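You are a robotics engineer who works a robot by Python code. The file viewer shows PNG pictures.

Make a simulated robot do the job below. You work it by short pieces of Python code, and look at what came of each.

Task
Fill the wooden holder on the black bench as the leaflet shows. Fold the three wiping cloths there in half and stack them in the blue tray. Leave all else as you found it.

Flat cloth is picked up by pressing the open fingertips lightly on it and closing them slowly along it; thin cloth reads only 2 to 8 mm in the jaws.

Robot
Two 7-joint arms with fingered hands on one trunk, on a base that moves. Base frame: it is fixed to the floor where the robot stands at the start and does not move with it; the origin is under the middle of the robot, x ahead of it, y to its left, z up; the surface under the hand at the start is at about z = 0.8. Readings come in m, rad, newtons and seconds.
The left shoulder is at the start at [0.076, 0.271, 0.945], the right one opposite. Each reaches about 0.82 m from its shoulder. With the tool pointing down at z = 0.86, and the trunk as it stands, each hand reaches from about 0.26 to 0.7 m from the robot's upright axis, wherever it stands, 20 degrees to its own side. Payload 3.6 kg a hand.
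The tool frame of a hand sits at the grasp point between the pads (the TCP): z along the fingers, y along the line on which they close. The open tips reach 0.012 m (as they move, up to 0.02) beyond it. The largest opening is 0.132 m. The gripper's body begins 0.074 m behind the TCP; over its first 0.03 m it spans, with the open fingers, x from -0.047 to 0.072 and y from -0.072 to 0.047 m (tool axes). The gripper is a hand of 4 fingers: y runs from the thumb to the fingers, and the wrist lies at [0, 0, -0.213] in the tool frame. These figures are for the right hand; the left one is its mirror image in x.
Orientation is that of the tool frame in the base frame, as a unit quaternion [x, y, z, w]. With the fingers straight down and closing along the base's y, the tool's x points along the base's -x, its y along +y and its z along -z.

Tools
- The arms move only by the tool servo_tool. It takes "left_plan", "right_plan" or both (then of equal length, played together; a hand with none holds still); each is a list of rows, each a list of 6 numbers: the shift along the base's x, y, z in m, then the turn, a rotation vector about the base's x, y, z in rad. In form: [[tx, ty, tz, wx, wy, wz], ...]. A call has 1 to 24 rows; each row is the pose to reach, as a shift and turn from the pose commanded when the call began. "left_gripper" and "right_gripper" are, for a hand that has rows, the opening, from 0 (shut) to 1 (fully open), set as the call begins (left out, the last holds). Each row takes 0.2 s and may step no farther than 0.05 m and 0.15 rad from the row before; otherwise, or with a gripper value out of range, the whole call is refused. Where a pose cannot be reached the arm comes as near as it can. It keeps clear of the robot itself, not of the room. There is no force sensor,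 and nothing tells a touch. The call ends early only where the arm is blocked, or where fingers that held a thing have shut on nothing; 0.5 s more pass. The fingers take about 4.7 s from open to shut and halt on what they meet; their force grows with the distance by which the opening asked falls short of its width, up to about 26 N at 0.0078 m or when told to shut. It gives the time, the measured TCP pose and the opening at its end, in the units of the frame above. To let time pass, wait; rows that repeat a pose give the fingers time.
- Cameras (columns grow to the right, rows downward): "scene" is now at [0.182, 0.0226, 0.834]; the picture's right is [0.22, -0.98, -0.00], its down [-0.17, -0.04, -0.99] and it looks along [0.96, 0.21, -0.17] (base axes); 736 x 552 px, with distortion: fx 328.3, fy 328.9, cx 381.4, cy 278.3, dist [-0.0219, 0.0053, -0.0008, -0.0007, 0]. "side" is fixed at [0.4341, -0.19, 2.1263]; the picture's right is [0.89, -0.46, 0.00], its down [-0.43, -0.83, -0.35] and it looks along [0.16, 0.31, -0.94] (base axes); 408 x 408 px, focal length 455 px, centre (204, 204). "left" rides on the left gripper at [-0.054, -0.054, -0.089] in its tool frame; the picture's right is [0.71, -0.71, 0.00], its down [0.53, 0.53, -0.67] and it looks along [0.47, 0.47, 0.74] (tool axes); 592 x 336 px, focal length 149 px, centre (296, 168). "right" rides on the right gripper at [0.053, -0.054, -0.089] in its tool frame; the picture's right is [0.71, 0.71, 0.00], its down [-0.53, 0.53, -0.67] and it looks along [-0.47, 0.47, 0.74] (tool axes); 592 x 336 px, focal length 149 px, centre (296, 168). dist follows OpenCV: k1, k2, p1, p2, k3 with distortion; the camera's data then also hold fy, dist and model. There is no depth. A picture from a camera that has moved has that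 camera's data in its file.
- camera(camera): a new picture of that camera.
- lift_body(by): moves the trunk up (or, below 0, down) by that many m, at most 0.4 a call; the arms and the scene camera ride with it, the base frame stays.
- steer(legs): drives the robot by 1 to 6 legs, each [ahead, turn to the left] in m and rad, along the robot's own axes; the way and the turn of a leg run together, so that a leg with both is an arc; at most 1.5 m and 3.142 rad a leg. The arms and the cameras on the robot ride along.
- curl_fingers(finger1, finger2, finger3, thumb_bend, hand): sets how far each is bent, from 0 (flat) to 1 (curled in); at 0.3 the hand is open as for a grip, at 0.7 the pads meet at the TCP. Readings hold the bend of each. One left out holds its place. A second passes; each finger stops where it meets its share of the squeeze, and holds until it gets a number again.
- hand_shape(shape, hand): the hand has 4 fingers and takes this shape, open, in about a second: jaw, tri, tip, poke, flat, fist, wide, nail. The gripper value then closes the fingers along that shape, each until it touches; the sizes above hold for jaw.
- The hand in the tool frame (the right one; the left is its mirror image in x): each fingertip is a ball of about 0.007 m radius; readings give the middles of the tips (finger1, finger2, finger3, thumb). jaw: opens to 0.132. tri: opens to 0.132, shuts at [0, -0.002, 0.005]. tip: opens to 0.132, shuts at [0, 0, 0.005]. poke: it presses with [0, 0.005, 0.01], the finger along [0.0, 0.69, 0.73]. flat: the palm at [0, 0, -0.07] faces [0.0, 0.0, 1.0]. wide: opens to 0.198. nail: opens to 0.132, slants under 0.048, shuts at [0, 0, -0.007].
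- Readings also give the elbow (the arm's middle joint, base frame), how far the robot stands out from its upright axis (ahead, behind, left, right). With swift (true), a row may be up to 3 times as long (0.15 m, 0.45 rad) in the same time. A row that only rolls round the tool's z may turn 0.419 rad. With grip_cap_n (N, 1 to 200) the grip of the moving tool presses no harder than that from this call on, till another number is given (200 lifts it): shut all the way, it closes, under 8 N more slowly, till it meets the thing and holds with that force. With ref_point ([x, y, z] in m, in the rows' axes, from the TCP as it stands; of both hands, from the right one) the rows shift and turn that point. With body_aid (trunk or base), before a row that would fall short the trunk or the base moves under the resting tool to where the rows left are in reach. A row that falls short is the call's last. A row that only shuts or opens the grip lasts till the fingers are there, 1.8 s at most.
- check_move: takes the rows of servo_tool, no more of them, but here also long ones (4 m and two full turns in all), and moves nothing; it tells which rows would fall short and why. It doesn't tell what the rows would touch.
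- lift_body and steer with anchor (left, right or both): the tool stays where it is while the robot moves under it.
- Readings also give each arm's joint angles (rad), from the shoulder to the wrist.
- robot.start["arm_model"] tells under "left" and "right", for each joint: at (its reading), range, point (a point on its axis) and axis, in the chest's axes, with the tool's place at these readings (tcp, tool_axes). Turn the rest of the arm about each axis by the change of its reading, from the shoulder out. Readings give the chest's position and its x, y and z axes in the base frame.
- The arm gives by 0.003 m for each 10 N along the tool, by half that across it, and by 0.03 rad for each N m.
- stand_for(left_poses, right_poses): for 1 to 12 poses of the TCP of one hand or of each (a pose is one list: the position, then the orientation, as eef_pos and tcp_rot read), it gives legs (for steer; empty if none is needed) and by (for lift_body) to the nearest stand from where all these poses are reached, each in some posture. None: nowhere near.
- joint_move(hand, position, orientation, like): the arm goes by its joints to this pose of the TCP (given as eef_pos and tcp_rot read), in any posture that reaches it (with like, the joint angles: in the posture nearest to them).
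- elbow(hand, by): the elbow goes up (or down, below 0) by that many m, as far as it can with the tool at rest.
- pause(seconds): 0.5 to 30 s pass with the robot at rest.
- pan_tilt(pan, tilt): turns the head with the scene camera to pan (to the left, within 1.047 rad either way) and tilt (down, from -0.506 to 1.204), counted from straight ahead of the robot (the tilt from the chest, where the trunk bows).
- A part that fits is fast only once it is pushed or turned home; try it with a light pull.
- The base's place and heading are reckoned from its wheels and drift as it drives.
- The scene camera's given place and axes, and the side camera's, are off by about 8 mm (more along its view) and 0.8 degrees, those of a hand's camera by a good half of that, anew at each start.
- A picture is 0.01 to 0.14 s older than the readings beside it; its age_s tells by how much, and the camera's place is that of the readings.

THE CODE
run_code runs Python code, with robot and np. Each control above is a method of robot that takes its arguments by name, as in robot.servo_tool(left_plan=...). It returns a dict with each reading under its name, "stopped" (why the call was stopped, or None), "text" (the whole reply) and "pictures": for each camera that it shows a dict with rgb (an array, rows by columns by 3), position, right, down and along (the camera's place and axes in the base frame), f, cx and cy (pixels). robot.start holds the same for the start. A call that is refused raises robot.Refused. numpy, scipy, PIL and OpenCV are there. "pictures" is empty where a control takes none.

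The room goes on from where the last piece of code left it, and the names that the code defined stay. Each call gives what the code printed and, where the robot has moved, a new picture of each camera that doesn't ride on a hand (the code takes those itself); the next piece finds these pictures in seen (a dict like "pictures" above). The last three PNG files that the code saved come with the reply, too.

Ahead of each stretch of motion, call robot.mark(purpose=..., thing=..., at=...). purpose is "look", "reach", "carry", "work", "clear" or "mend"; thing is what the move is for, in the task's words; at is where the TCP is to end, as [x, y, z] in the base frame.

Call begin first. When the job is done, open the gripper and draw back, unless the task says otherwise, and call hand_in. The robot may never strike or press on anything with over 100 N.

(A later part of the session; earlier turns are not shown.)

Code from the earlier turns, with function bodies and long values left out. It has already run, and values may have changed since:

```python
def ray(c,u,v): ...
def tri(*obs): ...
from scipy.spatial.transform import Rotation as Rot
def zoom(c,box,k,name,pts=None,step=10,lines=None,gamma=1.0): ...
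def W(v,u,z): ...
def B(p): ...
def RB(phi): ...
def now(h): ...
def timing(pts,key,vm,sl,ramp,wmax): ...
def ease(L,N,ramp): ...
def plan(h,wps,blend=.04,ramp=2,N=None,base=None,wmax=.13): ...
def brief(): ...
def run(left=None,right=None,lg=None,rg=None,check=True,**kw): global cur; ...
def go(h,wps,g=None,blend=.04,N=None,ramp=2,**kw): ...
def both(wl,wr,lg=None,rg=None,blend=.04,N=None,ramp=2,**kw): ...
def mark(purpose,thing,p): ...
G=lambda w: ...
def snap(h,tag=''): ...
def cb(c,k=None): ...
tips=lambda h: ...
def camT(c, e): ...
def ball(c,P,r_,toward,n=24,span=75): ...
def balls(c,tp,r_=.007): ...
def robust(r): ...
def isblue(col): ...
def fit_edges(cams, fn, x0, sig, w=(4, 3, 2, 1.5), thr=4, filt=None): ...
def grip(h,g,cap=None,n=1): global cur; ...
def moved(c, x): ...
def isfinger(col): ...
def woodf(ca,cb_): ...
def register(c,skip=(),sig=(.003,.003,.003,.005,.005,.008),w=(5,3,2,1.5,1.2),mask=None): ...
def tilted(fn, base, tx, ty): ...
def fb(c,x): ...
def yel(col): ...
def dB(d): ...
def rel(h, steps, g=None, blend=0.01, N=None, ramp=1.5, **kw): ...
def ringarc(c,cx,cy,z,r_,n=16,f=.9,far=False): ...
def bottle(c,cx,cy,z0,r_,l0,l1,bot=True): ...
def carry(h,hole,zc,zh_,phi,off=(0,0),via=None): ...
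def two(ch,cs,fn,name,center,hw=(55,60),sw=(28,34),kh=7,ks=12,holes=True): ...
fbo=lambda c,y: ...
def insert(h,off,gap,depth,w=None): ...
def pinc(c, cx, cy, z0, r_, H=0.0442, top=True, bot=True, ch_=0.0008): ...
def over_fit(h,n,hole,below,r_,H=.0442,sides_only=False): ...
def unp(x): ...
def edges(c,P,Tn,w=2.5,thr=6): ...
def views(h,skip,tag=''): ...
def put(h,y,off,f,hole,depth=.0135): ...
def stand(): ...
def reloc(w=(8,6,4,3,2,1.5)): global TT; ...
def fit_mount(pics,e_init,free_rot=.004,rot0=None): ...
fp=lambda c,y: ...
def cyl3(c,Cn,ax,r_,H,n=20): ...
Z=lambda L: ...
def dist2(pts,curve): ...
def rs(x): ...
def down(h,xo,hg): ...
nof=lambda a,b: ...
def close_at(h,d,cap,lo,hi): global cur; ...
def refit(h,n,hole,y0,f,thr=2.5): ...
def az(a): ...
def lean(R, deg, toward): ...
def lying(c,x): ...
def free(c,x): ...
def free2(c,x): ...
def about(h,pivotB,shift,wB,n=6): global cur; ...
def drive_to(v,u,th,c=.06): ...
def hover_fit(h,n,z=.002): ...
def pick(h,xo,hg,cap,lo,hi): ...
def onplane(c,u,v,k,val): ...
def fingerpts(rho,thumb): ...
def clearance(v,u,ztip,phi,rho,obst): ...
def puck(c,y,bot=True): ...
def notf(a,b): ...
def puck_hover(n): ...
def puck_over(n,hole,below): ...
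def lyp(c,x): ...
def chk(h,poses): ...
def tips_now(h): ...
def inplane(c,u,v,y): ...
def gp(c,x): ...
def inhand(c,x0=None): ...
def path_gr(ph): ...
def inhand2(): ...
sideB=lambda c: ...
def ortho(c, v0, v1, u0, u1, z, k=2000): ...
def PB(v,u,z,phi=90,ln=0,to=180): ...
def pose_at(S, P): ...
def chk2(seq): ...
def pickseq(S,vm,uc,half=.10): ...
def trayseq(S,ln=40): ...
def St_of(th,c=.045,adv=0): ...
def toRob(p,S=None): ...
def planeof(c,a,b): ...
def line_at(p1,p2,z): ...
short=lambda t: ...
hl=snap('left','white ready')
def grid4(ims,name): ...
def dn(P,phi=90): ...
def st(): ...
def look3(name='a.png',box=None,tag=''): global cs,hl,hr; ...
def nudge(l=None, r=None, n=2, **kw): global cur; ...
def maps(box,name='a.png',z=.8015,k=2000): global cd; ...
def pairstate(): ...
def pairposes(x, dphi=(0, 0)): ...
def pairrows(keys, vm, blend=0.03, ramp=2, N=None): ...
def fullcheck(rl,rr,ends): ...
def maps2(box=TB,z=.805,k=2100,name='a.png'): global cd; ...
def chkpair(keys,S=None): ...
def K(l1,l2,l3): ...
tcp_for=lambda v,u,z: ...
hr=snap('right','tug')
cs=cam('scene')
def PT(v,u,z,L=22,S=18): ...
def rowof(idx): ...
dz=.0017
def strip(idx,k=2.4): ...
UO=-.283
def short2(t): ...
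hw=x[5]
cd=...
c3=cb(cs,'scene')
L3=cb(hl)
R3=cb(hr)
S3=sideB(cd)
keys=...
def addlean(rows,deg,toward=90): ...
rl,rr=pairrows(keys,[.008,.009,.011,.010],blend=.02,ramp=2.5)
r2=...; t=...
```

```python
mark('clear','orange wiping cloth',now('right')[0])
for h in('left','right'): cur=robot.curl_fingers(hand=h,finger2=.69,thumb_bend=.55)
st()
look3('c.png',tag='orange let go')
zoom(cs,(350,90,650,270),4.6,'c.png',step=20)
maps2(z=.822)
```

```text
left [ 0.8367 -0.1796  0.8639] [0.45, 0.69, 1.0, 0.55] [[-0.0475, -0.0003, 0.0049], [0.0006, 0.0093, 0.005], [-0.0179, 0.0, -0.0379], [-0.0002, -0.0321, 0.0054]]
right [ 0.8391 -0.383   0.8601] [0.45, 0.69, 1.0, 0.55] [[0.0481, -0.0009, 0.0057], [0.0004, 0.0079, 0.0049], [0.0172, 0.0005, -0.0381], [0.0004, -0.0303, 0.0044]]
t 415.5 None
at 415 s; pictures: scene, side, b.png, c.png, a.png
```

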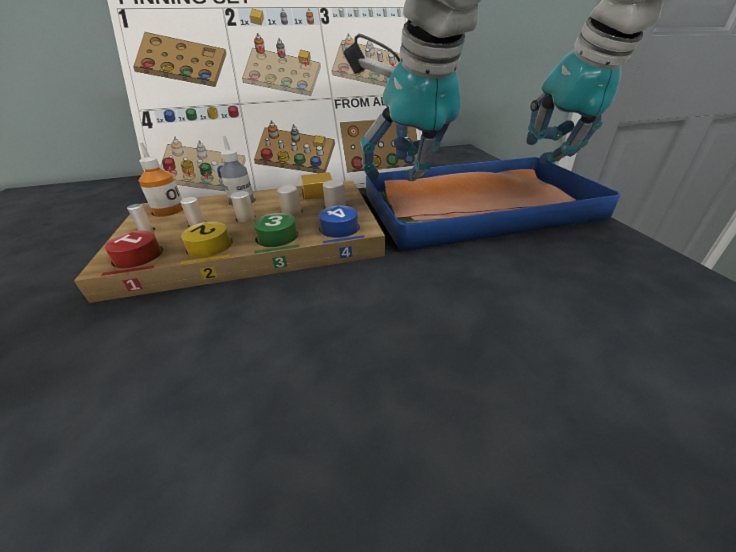

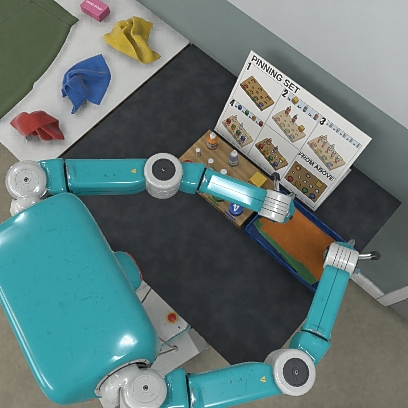

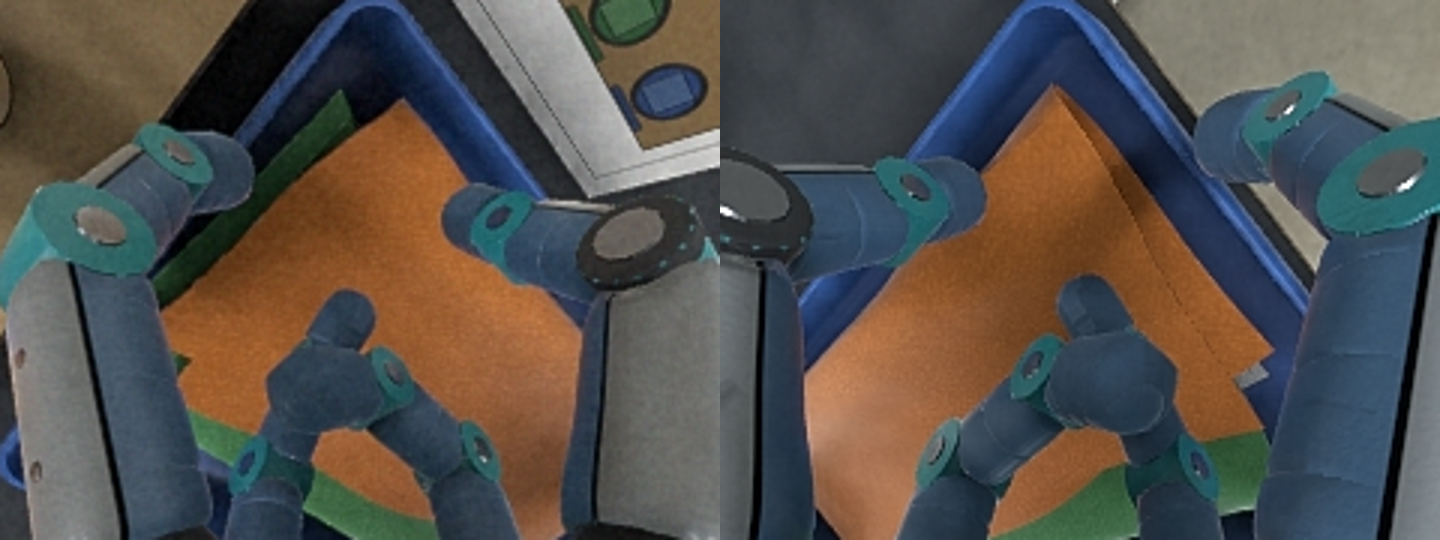

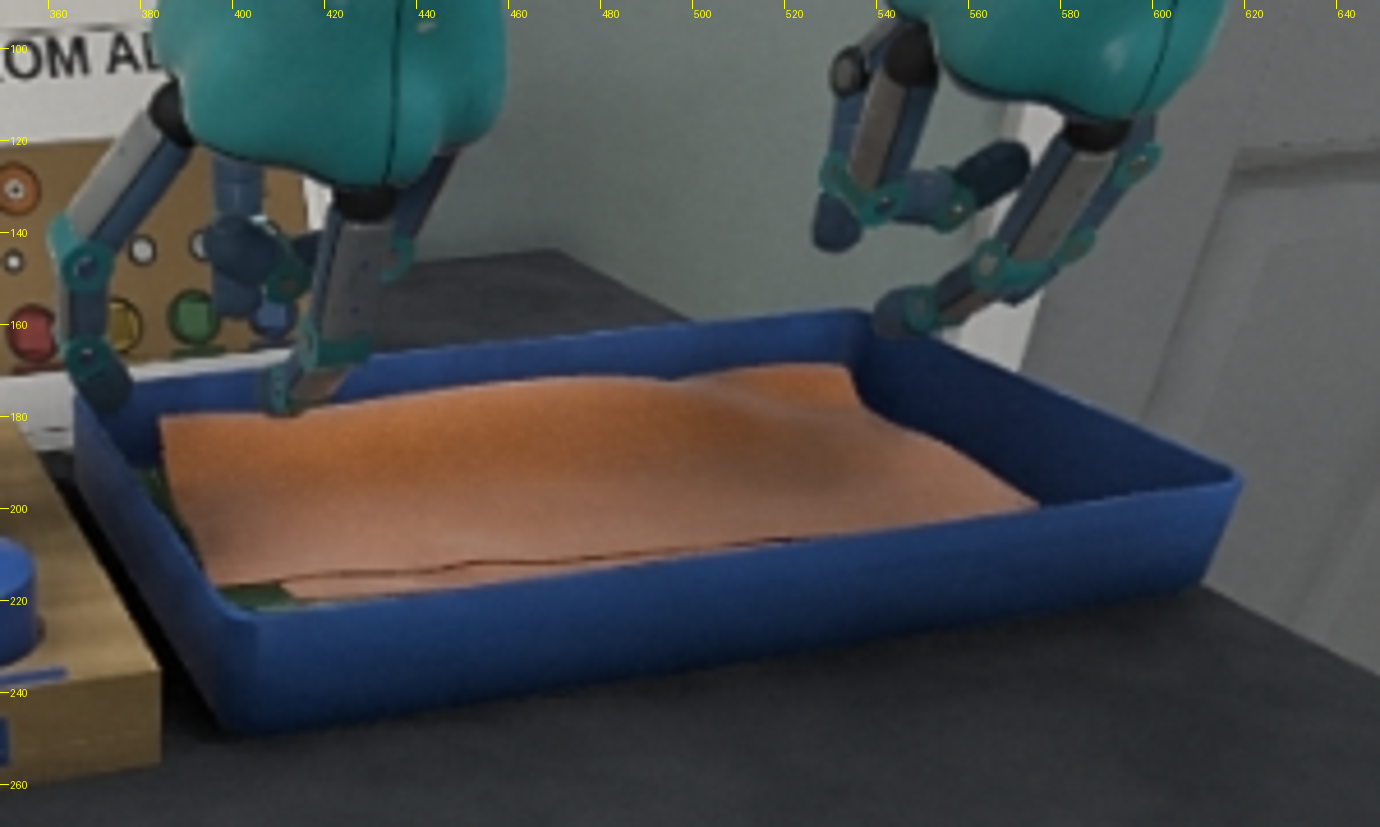

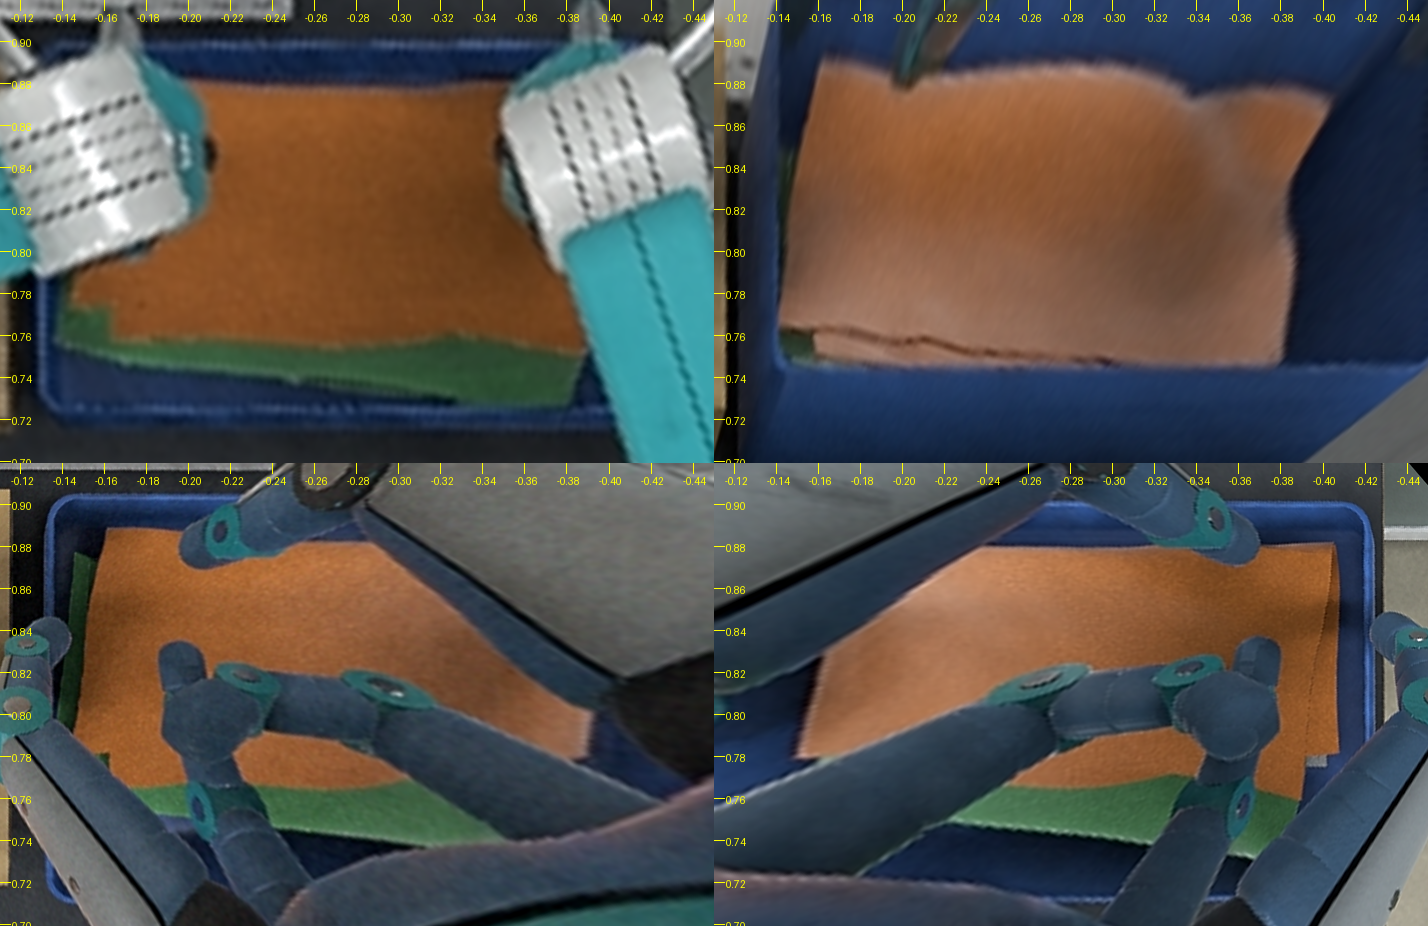

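```python
F1={h:np.array(cur[h+'_fingertips'][0]) for h in('left','right')}
def PT2(h,v,u,z,L=17,S=24):
    R=lean(lean(RB(90),L,180),S,90 if h=='left' else -90);return W(v,u,z)-R.apply(F1[h]),R
wl=[(*PT2('left',.815,-.165,.858,20,14),.016),(*PT2('left',.806,-.172,.838),.010)]
wr=[(*PT2('right',.808,-.378,.855,20,14),.016),(*PT2('right',.796,-.366,.834),.010)]
N=max(len(plan('left',wl,.02)),len(plan('right',wr,.02)));rl=plan('left',wl,.02,2,N);rr=plan('right',wr,.02,2,N)
ex={h:[np.r_[p-now(h)[0],(R*now(h)[1].inv()).as_rotvec()].tolist() for p,R in ps] for h,ps in(('left',[PT2('left',.806,-.172,.824),PT2('left',.792,-.184,.824)]),('right',[PT2('right',.796,-.366,.82),PT2('right',.81,-.379,.82)]))}
t=robot.check_move(left_plan=rl.tolist()+ex['left'],right_plan=rr.tolist()+ex['right'])['text'];print(N,short2(t))
for h,rows in(('left',rl),('right',rr)):
    p0,R0=now(h);print(np.array([np.r_[[B(p0+r[:3]+(Rot.from_rotvec(r[3:])*R0).apply(cur[h+'_fingertips'][k])) for k in(0,1)]].ravel() for r in rows]))
if t.startswith('every'):
    mark('mend','orange wiping cloth',wr[-1][0])
    run(rl,rr)
    st();print(tips('left')[0],tips('right')[0],B(cur['left_elbow']),B(cur['right_elbow']))
    look3('c.png',tag='orange hover')
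    zoom(cs,(350,90,650,270),4.6,'c.png',step=20)
    maps2(z=.820)
```

```text
8 OK
[[ 0.837  -0.1341  0.8594  0.8285 -0.1823  0.8564]
 [ 0.8325 -0.1402  0.8591  0.8239 -0.1885  0.8584]
 [ 0.8265 -0.1486  0.8587  0.8177 -0.1968  0.8611]
 [ 0.8205 -0.1571  0.8582  0.8115 -0.2051  0.8638]
 [ 0.8147 -0.1643  0.8539  0.8057 -0.2115  0.8634]
 [ 0.8098 -0.1689  0.8461  0.8007 -0.2152  0.8596]
 [ 0.8069 -0.1712  0.84    0.7978 -0.2167  0.8561]
 [ 0.806  -0.172   0.838   0.7968 -0.2171  0.8549]]
[[ 0.8402 -0.428   0.8552  0.8316 -0.3803  0.8532]
 [ 0.834  -0.4185  0.8551  0.8254 -0.3708  0.8553]
 [ 0.8258 -0.4058  0.855   0.8172 -0.3582  0.8582]
 [ 0.8175 -0.3929  0.855   0.8089 -0.3456  0.861 ]
 [ 0.8092 -0.3807  0.8522  0.8006 -0.3339  0.8619]
 [ 0.8019 -0.3721  0.8439  0.7932 -0.3264  0.8576]
 [ 0.7975 -0.3675  0.8365  0.7888 -0.3228  0.8532]
 [ 0.796  -0.366   0.834   0.7874 -0.3217  0.8517]]
left [ 0.8047 -0.2131  0.8619] [0.45, 0.69, 1.0, 0.55] [[-0.0475, -0.0003, 0.0049], [0.0006, 0.0093, 0.005], [-0.0179, 0.0, -0.0379], [-0.0002, -0.0321, 0.0054]]
right [ 0.7932 -0.3235  0.8584] [0.45, 0.69, 1.0, 0.55] [[0.0481, -0.0009, 0.0057], [0.0004, 0.0079, 0.0049], [0.0172, 0.0005, -0.0381], [0.0004, -0.0303, 0.0044]]
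t 417.5 None
[ 0.8062 -0.1714  0.8386] [ 0.7957 -0.3654  0.8342] [0.6546 0.144  1.0791] [ 0.4472 -0.47    1.0471]
at 417 s; pictures: scene, side, b.png, c.png, a.png
```

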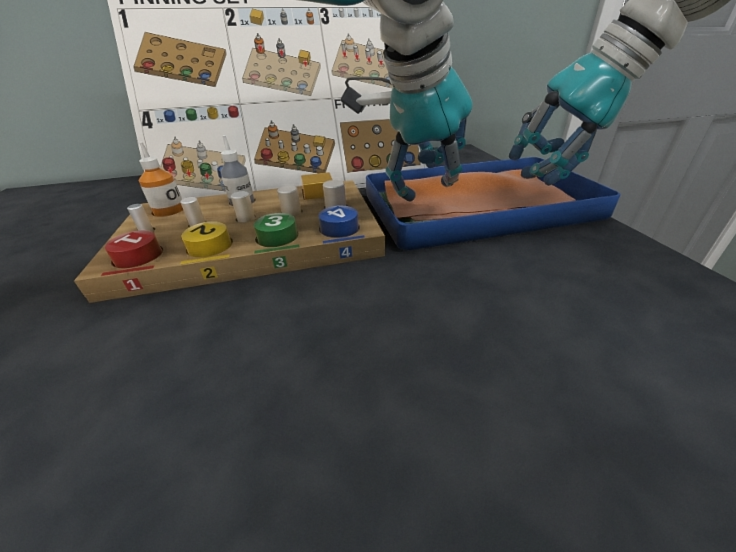

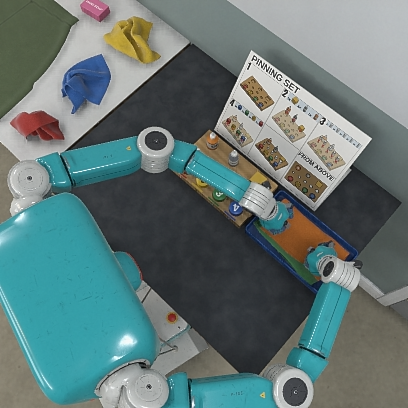

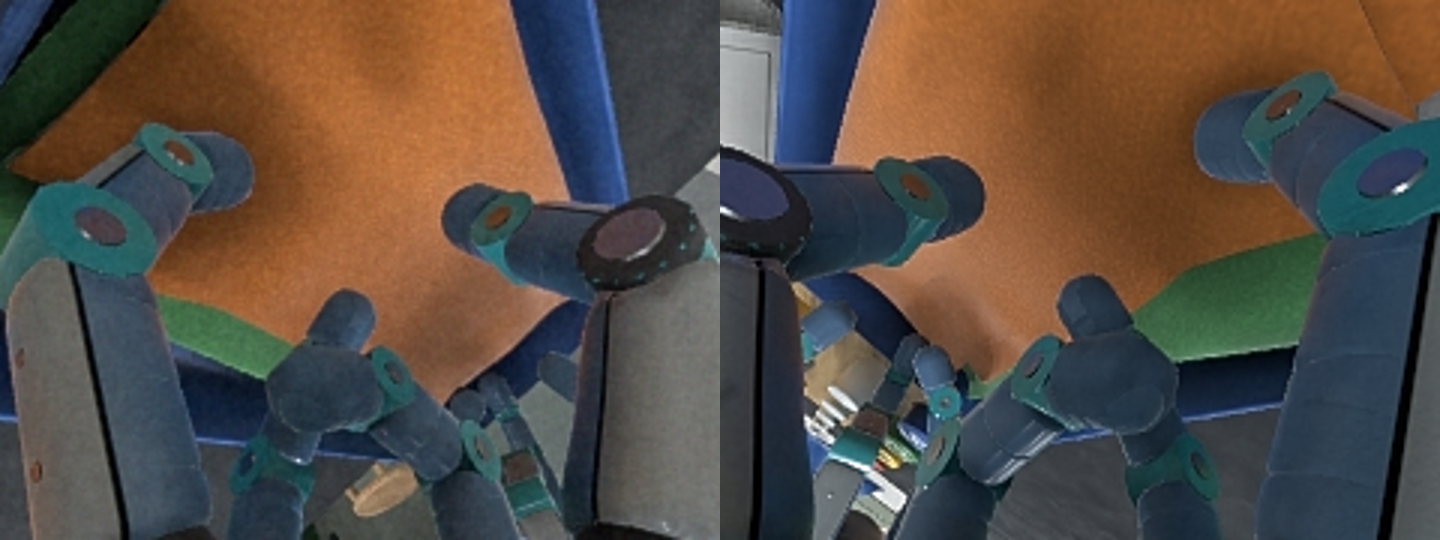

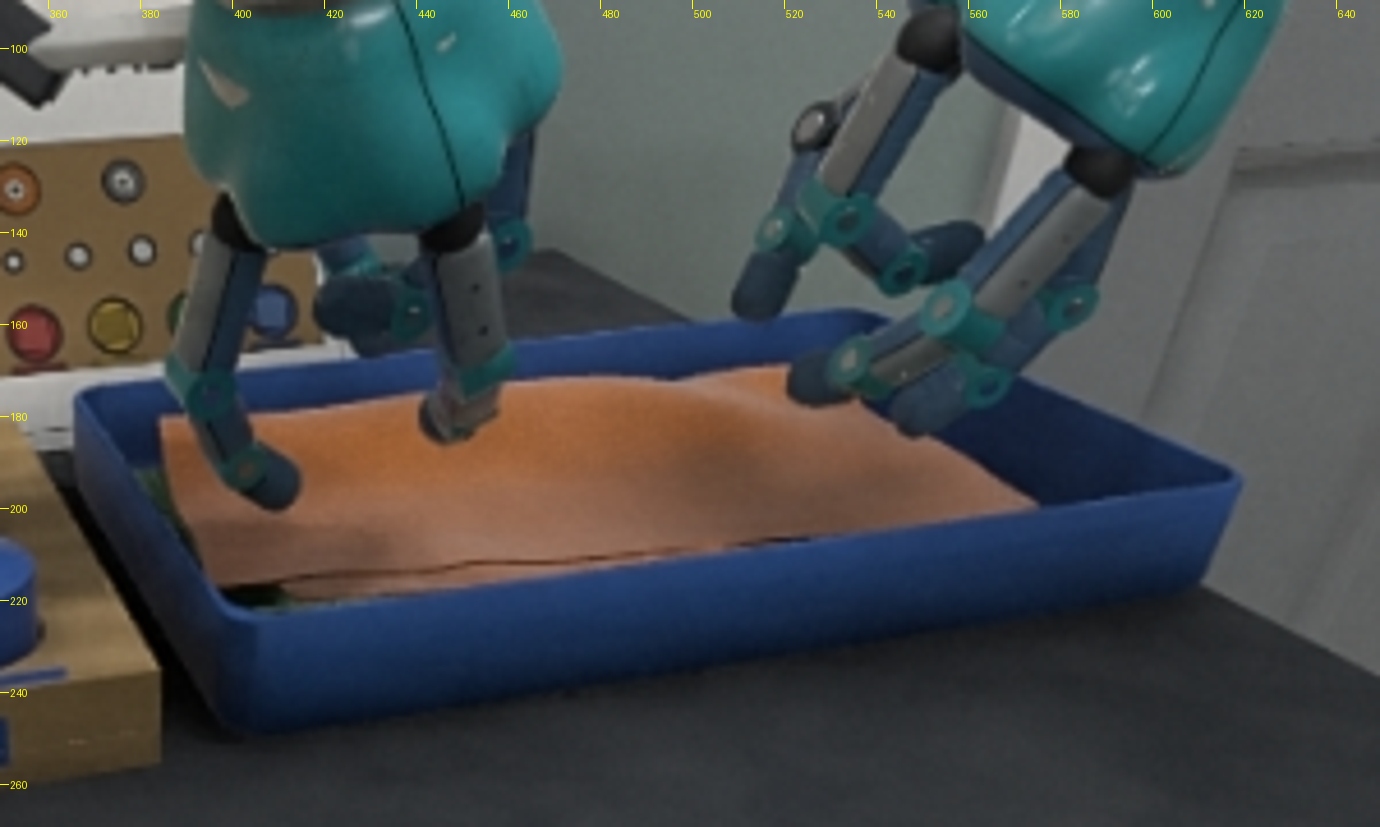

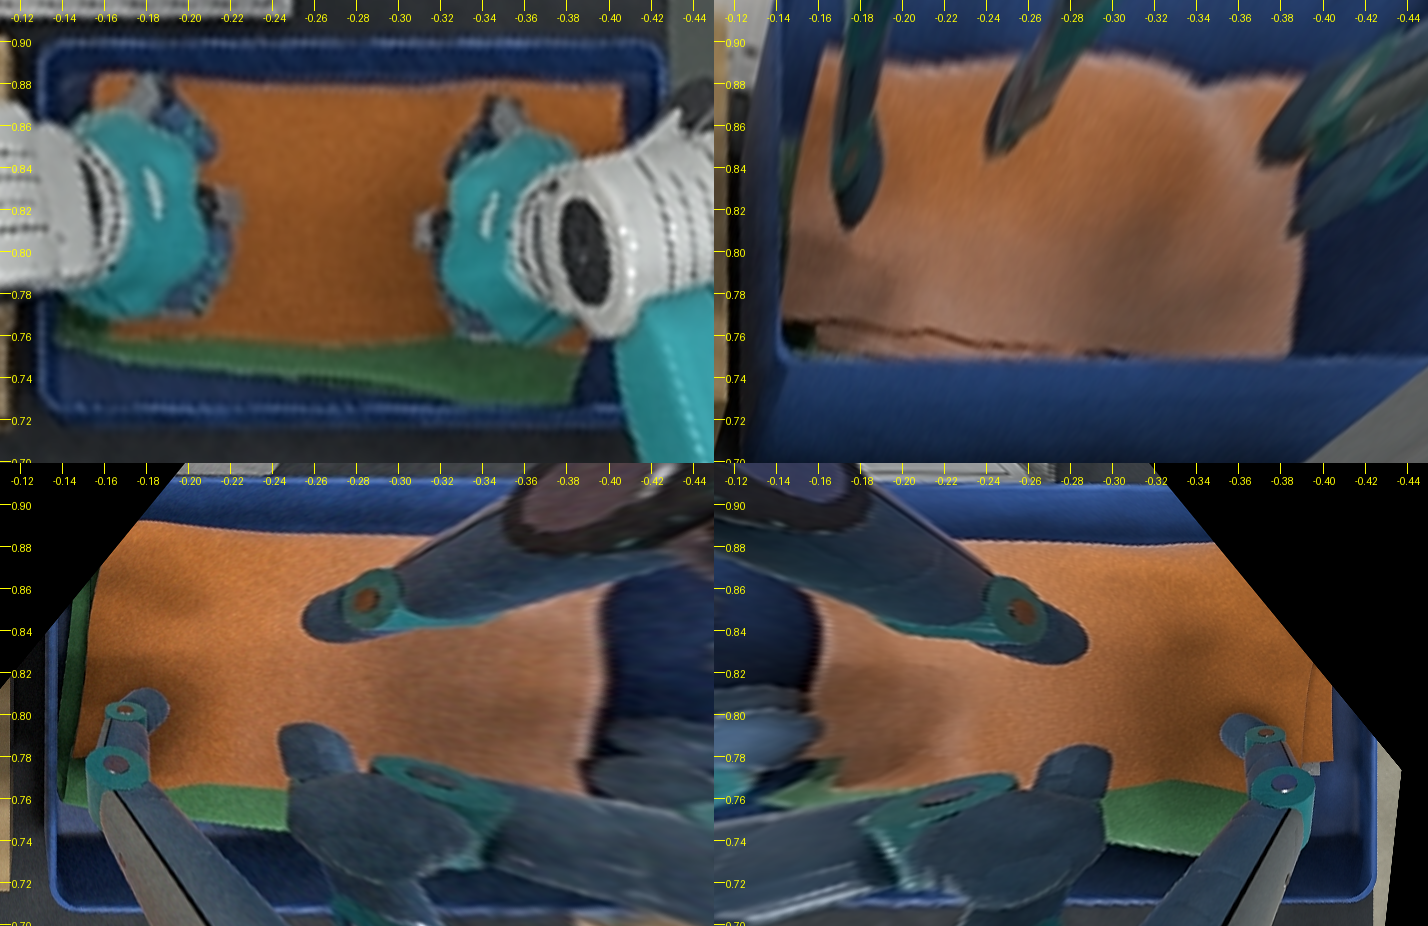

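```python
dl=.8245-tips('left')[0][2];dr=.8200-tips('right')[0][2]
fs=[.25,.6,.85,.97,1]
mark('mend','orange wiping cloth',now('right')[0]+[0,0,dr])
cur=robot.servo_tool(left_plan=[[0,0,float(dl*f),0,0,0] for f in fs],right_plan=[[0,0,float(dr*f),0,0,0] for f in fs])
st();print(tips('left')[0],tips('right')[0])
look3('c.png',tag='orange touch')
zoom(cs,(350,120,650,260),4.6,'c.png',step=20)
```

```text
left [ 0.8039 -0.2135  0.8474] [0.45, 0.69, 1.0, 0.55] [[-0.0475, -0.0003, 0.0049], [0.0006, 0.0093, 0.005], [-0.0179, 0.0, -0.0379], [-0.0002, -0.0321, 0.0054]]
right [ 0.793  -0.3234  0.8442] [0.45, 0.69, 1.0, 0.55] [[0.0481, -0.0009, 0.0057], [0.0004, 0.0079, 0.0049], [0.0172, 0.0005, -0.0381], [0.0004, -0.0303, 0.0044]]
t 418.7 None
[ 0.8055 -0.1718  0.8242] [ 0.7955 -0.3653  0.8201]
at 419 s; pictures: scene, side, b.png, c.png
```

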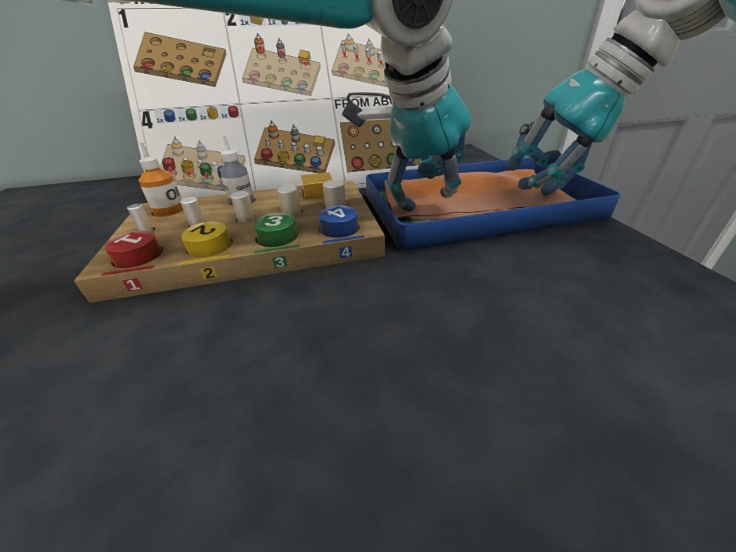

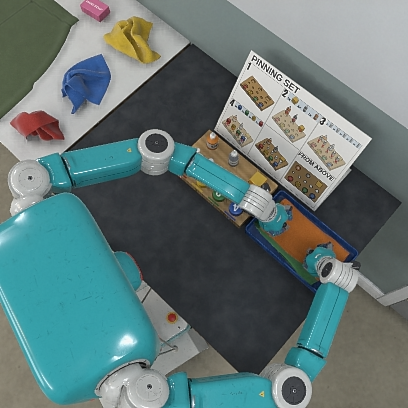

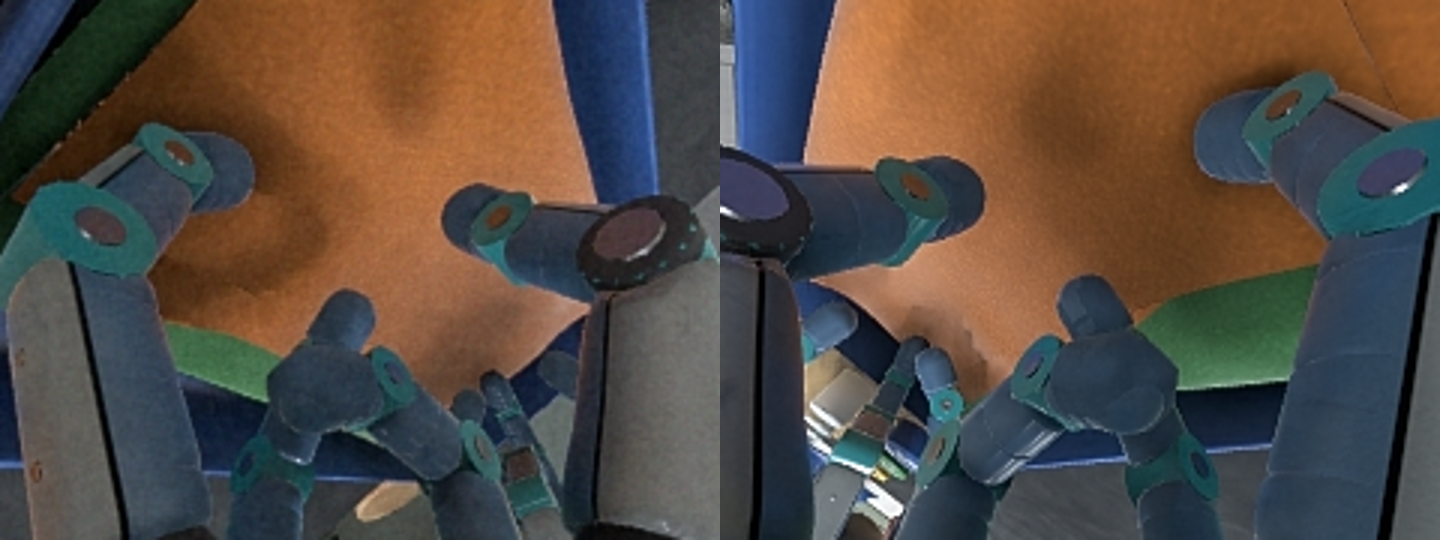

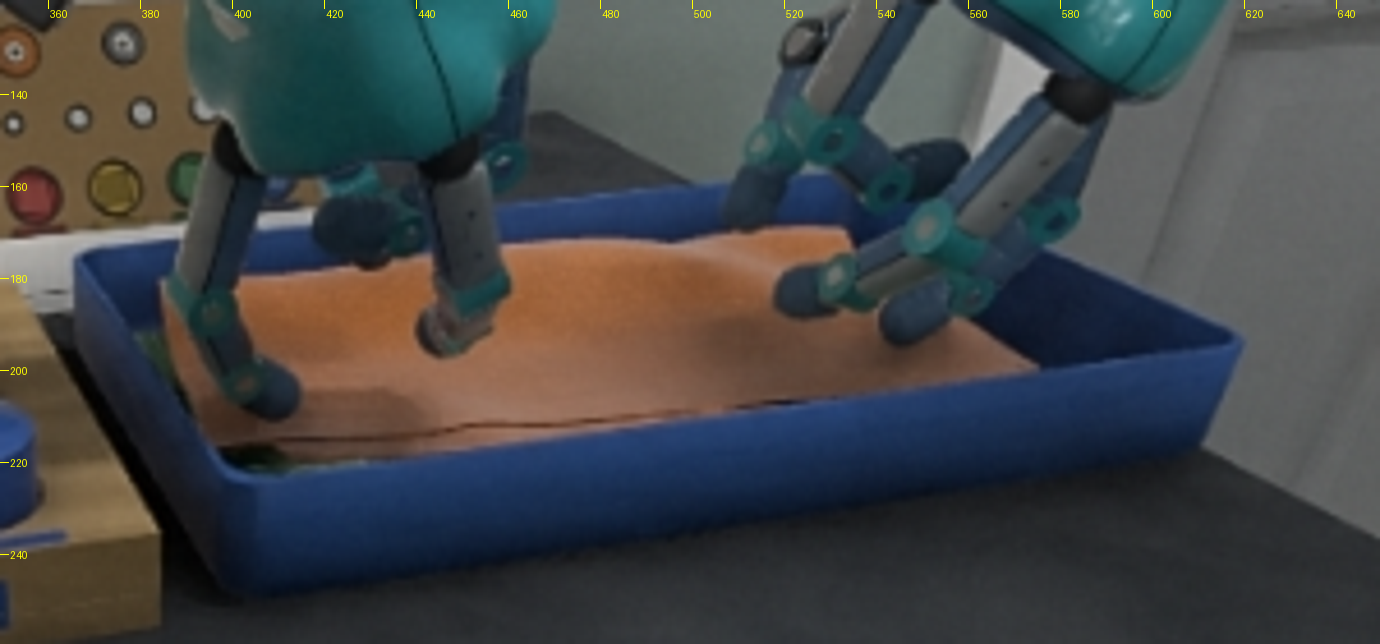

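```python
DL=np.array([-.0135,-.0115,0]);DR=np.array([.0135,-.0125,0])
fs=[0,0,.12,.32,.5]
zl=[-.001,-.0015,-.0015,-.0015,-.0015];zr=[-.0015,-.0027,-.0027,-.0027,-.0027]
mark('mend','orange wiping cloth',now('right')[0]+dB(DR*.5))
cur=robot.servo_tool(left_plan=[[*map(float,dB(DL*f+[0,0,z])),0,0,0] for f,z in zip(fs,zl)],right_plan=[[*map(float,dB(DR*f+[0,0,z])),0,0,0] for f,z in zip(fs,zr)])
st();print(tips('left')[0],tips('right')[0])
look3('c.png',tag='orange turn1')
zoom(cs,(350,120,650,260),4.6,'c.png',step=20)
maps2(z=.816)
```

```text
left [ 0.7978 -0.2192  0.846 ] [0.45, 0.69, 1.0, 0.55] [[-0.0467, 0.0002, 0.005], [0.0006, 0.0093, 0.005], [-0.0179, 0.0, -0.0379], [-0.0002, -0.0321, 0.0054]]
right [ 0.7998 -0.3302  0.8413] [0.45, 0.69, 1.0, 0.55] [[0.0481, -0.0009, 0.0057], [0.0004, 0.0079, 0.0049], [0.0172, 0.0005, -0.0381], [0.0004, -0.0303, 0.0044]]
t 420.1 None
[ 0.7989 -0.1784  0.8227] [ 0.8023 -0.372   0.8168]
at 420 s; pictures: scene, side, b.png, c.png, a.png
```

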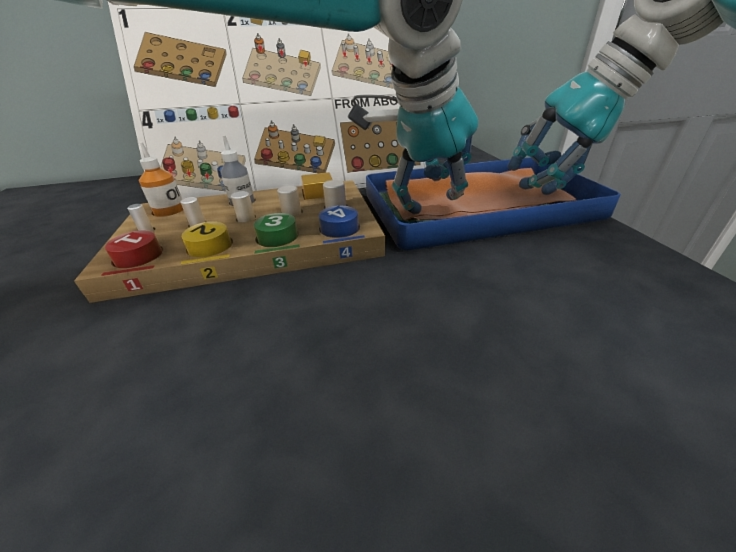

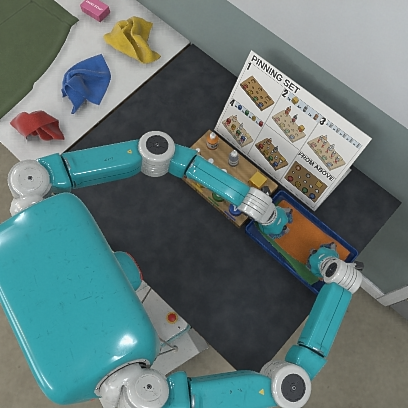

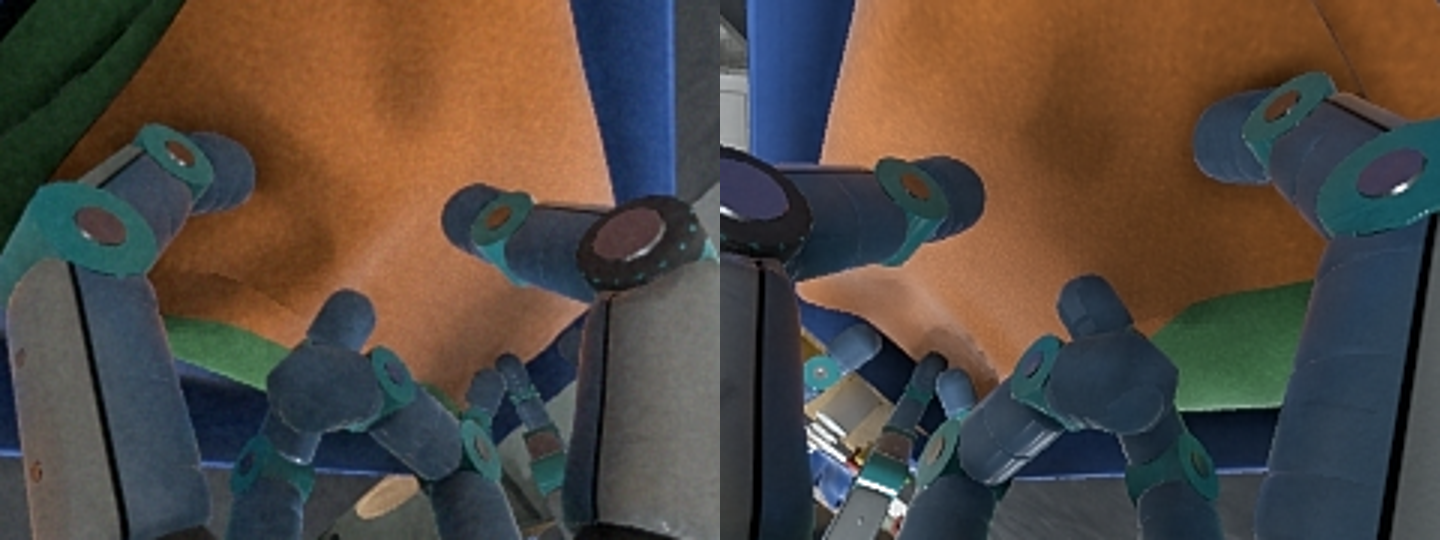

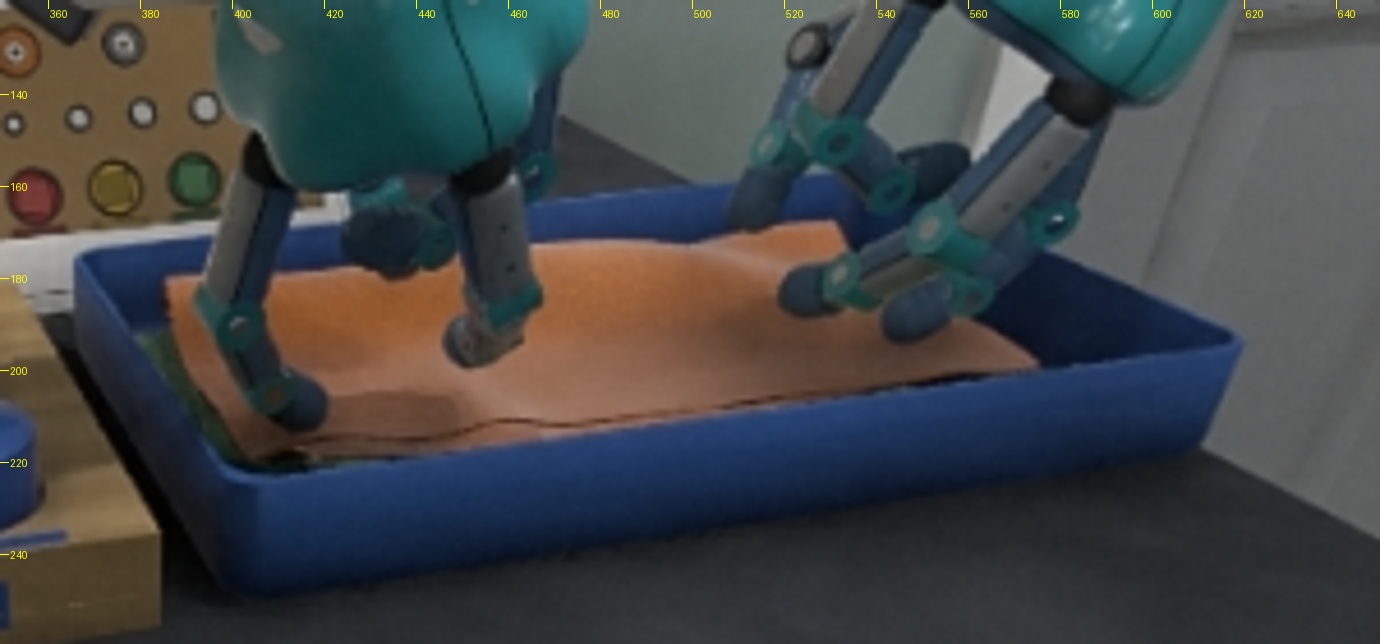

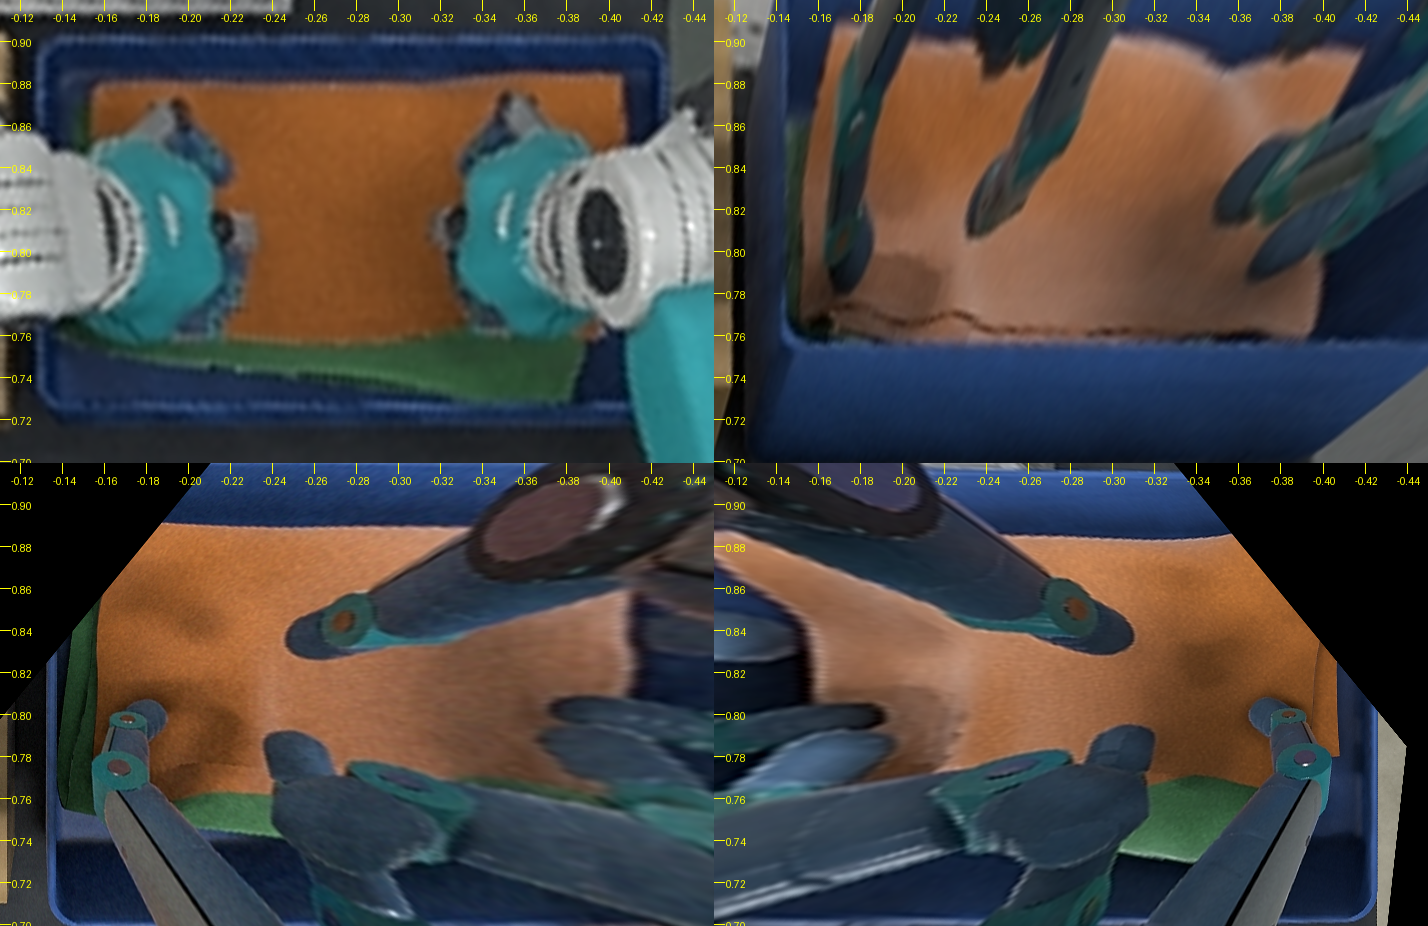

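```python
DL=np.array([-.0075,-.004,0]);DR=np.array([.0055,-.0075,0])
seq=[(.25,0,0),(.65,0,0),(1,0,0),(1,0,.002),(1,0,.010),(1,-.006,.024),(1,-.02,.038),(1,-.038,.048),(1,-.052,.053),(1,-.058,.055)]
rl=[[*map(float,dB(DL*f+[v,0,z])),0,0,0] for f,v,z in seq];rr=[[*map(float,dB(DR*f+[v,0,z])),0,0,0] for f,v,z in seq]
t=robot.check_move(left_plan=rl,right_plan=rr)['text'];print(short2(t))
if t.startswith('every'):
    mark('mend','orange wiping cloth',now('right')[0]+np.array(rr[-1][:3]))
    cur=robot.servo_tool(left_plan=rl,right_plan=rr)
    st()
    look3('c.png',tag='orange squared')
    zoom(cs,(350,120,650,260),4.6,'c.png',step=20)
    maps2(z=.816)
```

```text
OK
left [ 0.7318 -0.2236  0.901 ] [0.45, 0.69, 1.0, 0.55] [[-0.0467, 0.0002, 0.005], [0.0006, 0.0093, 0.005], [-0.0179, 0.0, -0.0379], [-0.0002, -0.0321, 0.0054]]
right [ 0.7478 -0.3374  0.8969] [0.45, 0.69, 1.0, 0.55] [[0.0481, -0.0009, 0.0057], [0.0004, 0.0079, 0.0049], [0.0172, 0.0005, -0.0381], [0.0004, -0.0303, 0.0044]]
t 422.6 None
at 423 s; pictures: scene, side, b.png, c.png, a.png
```

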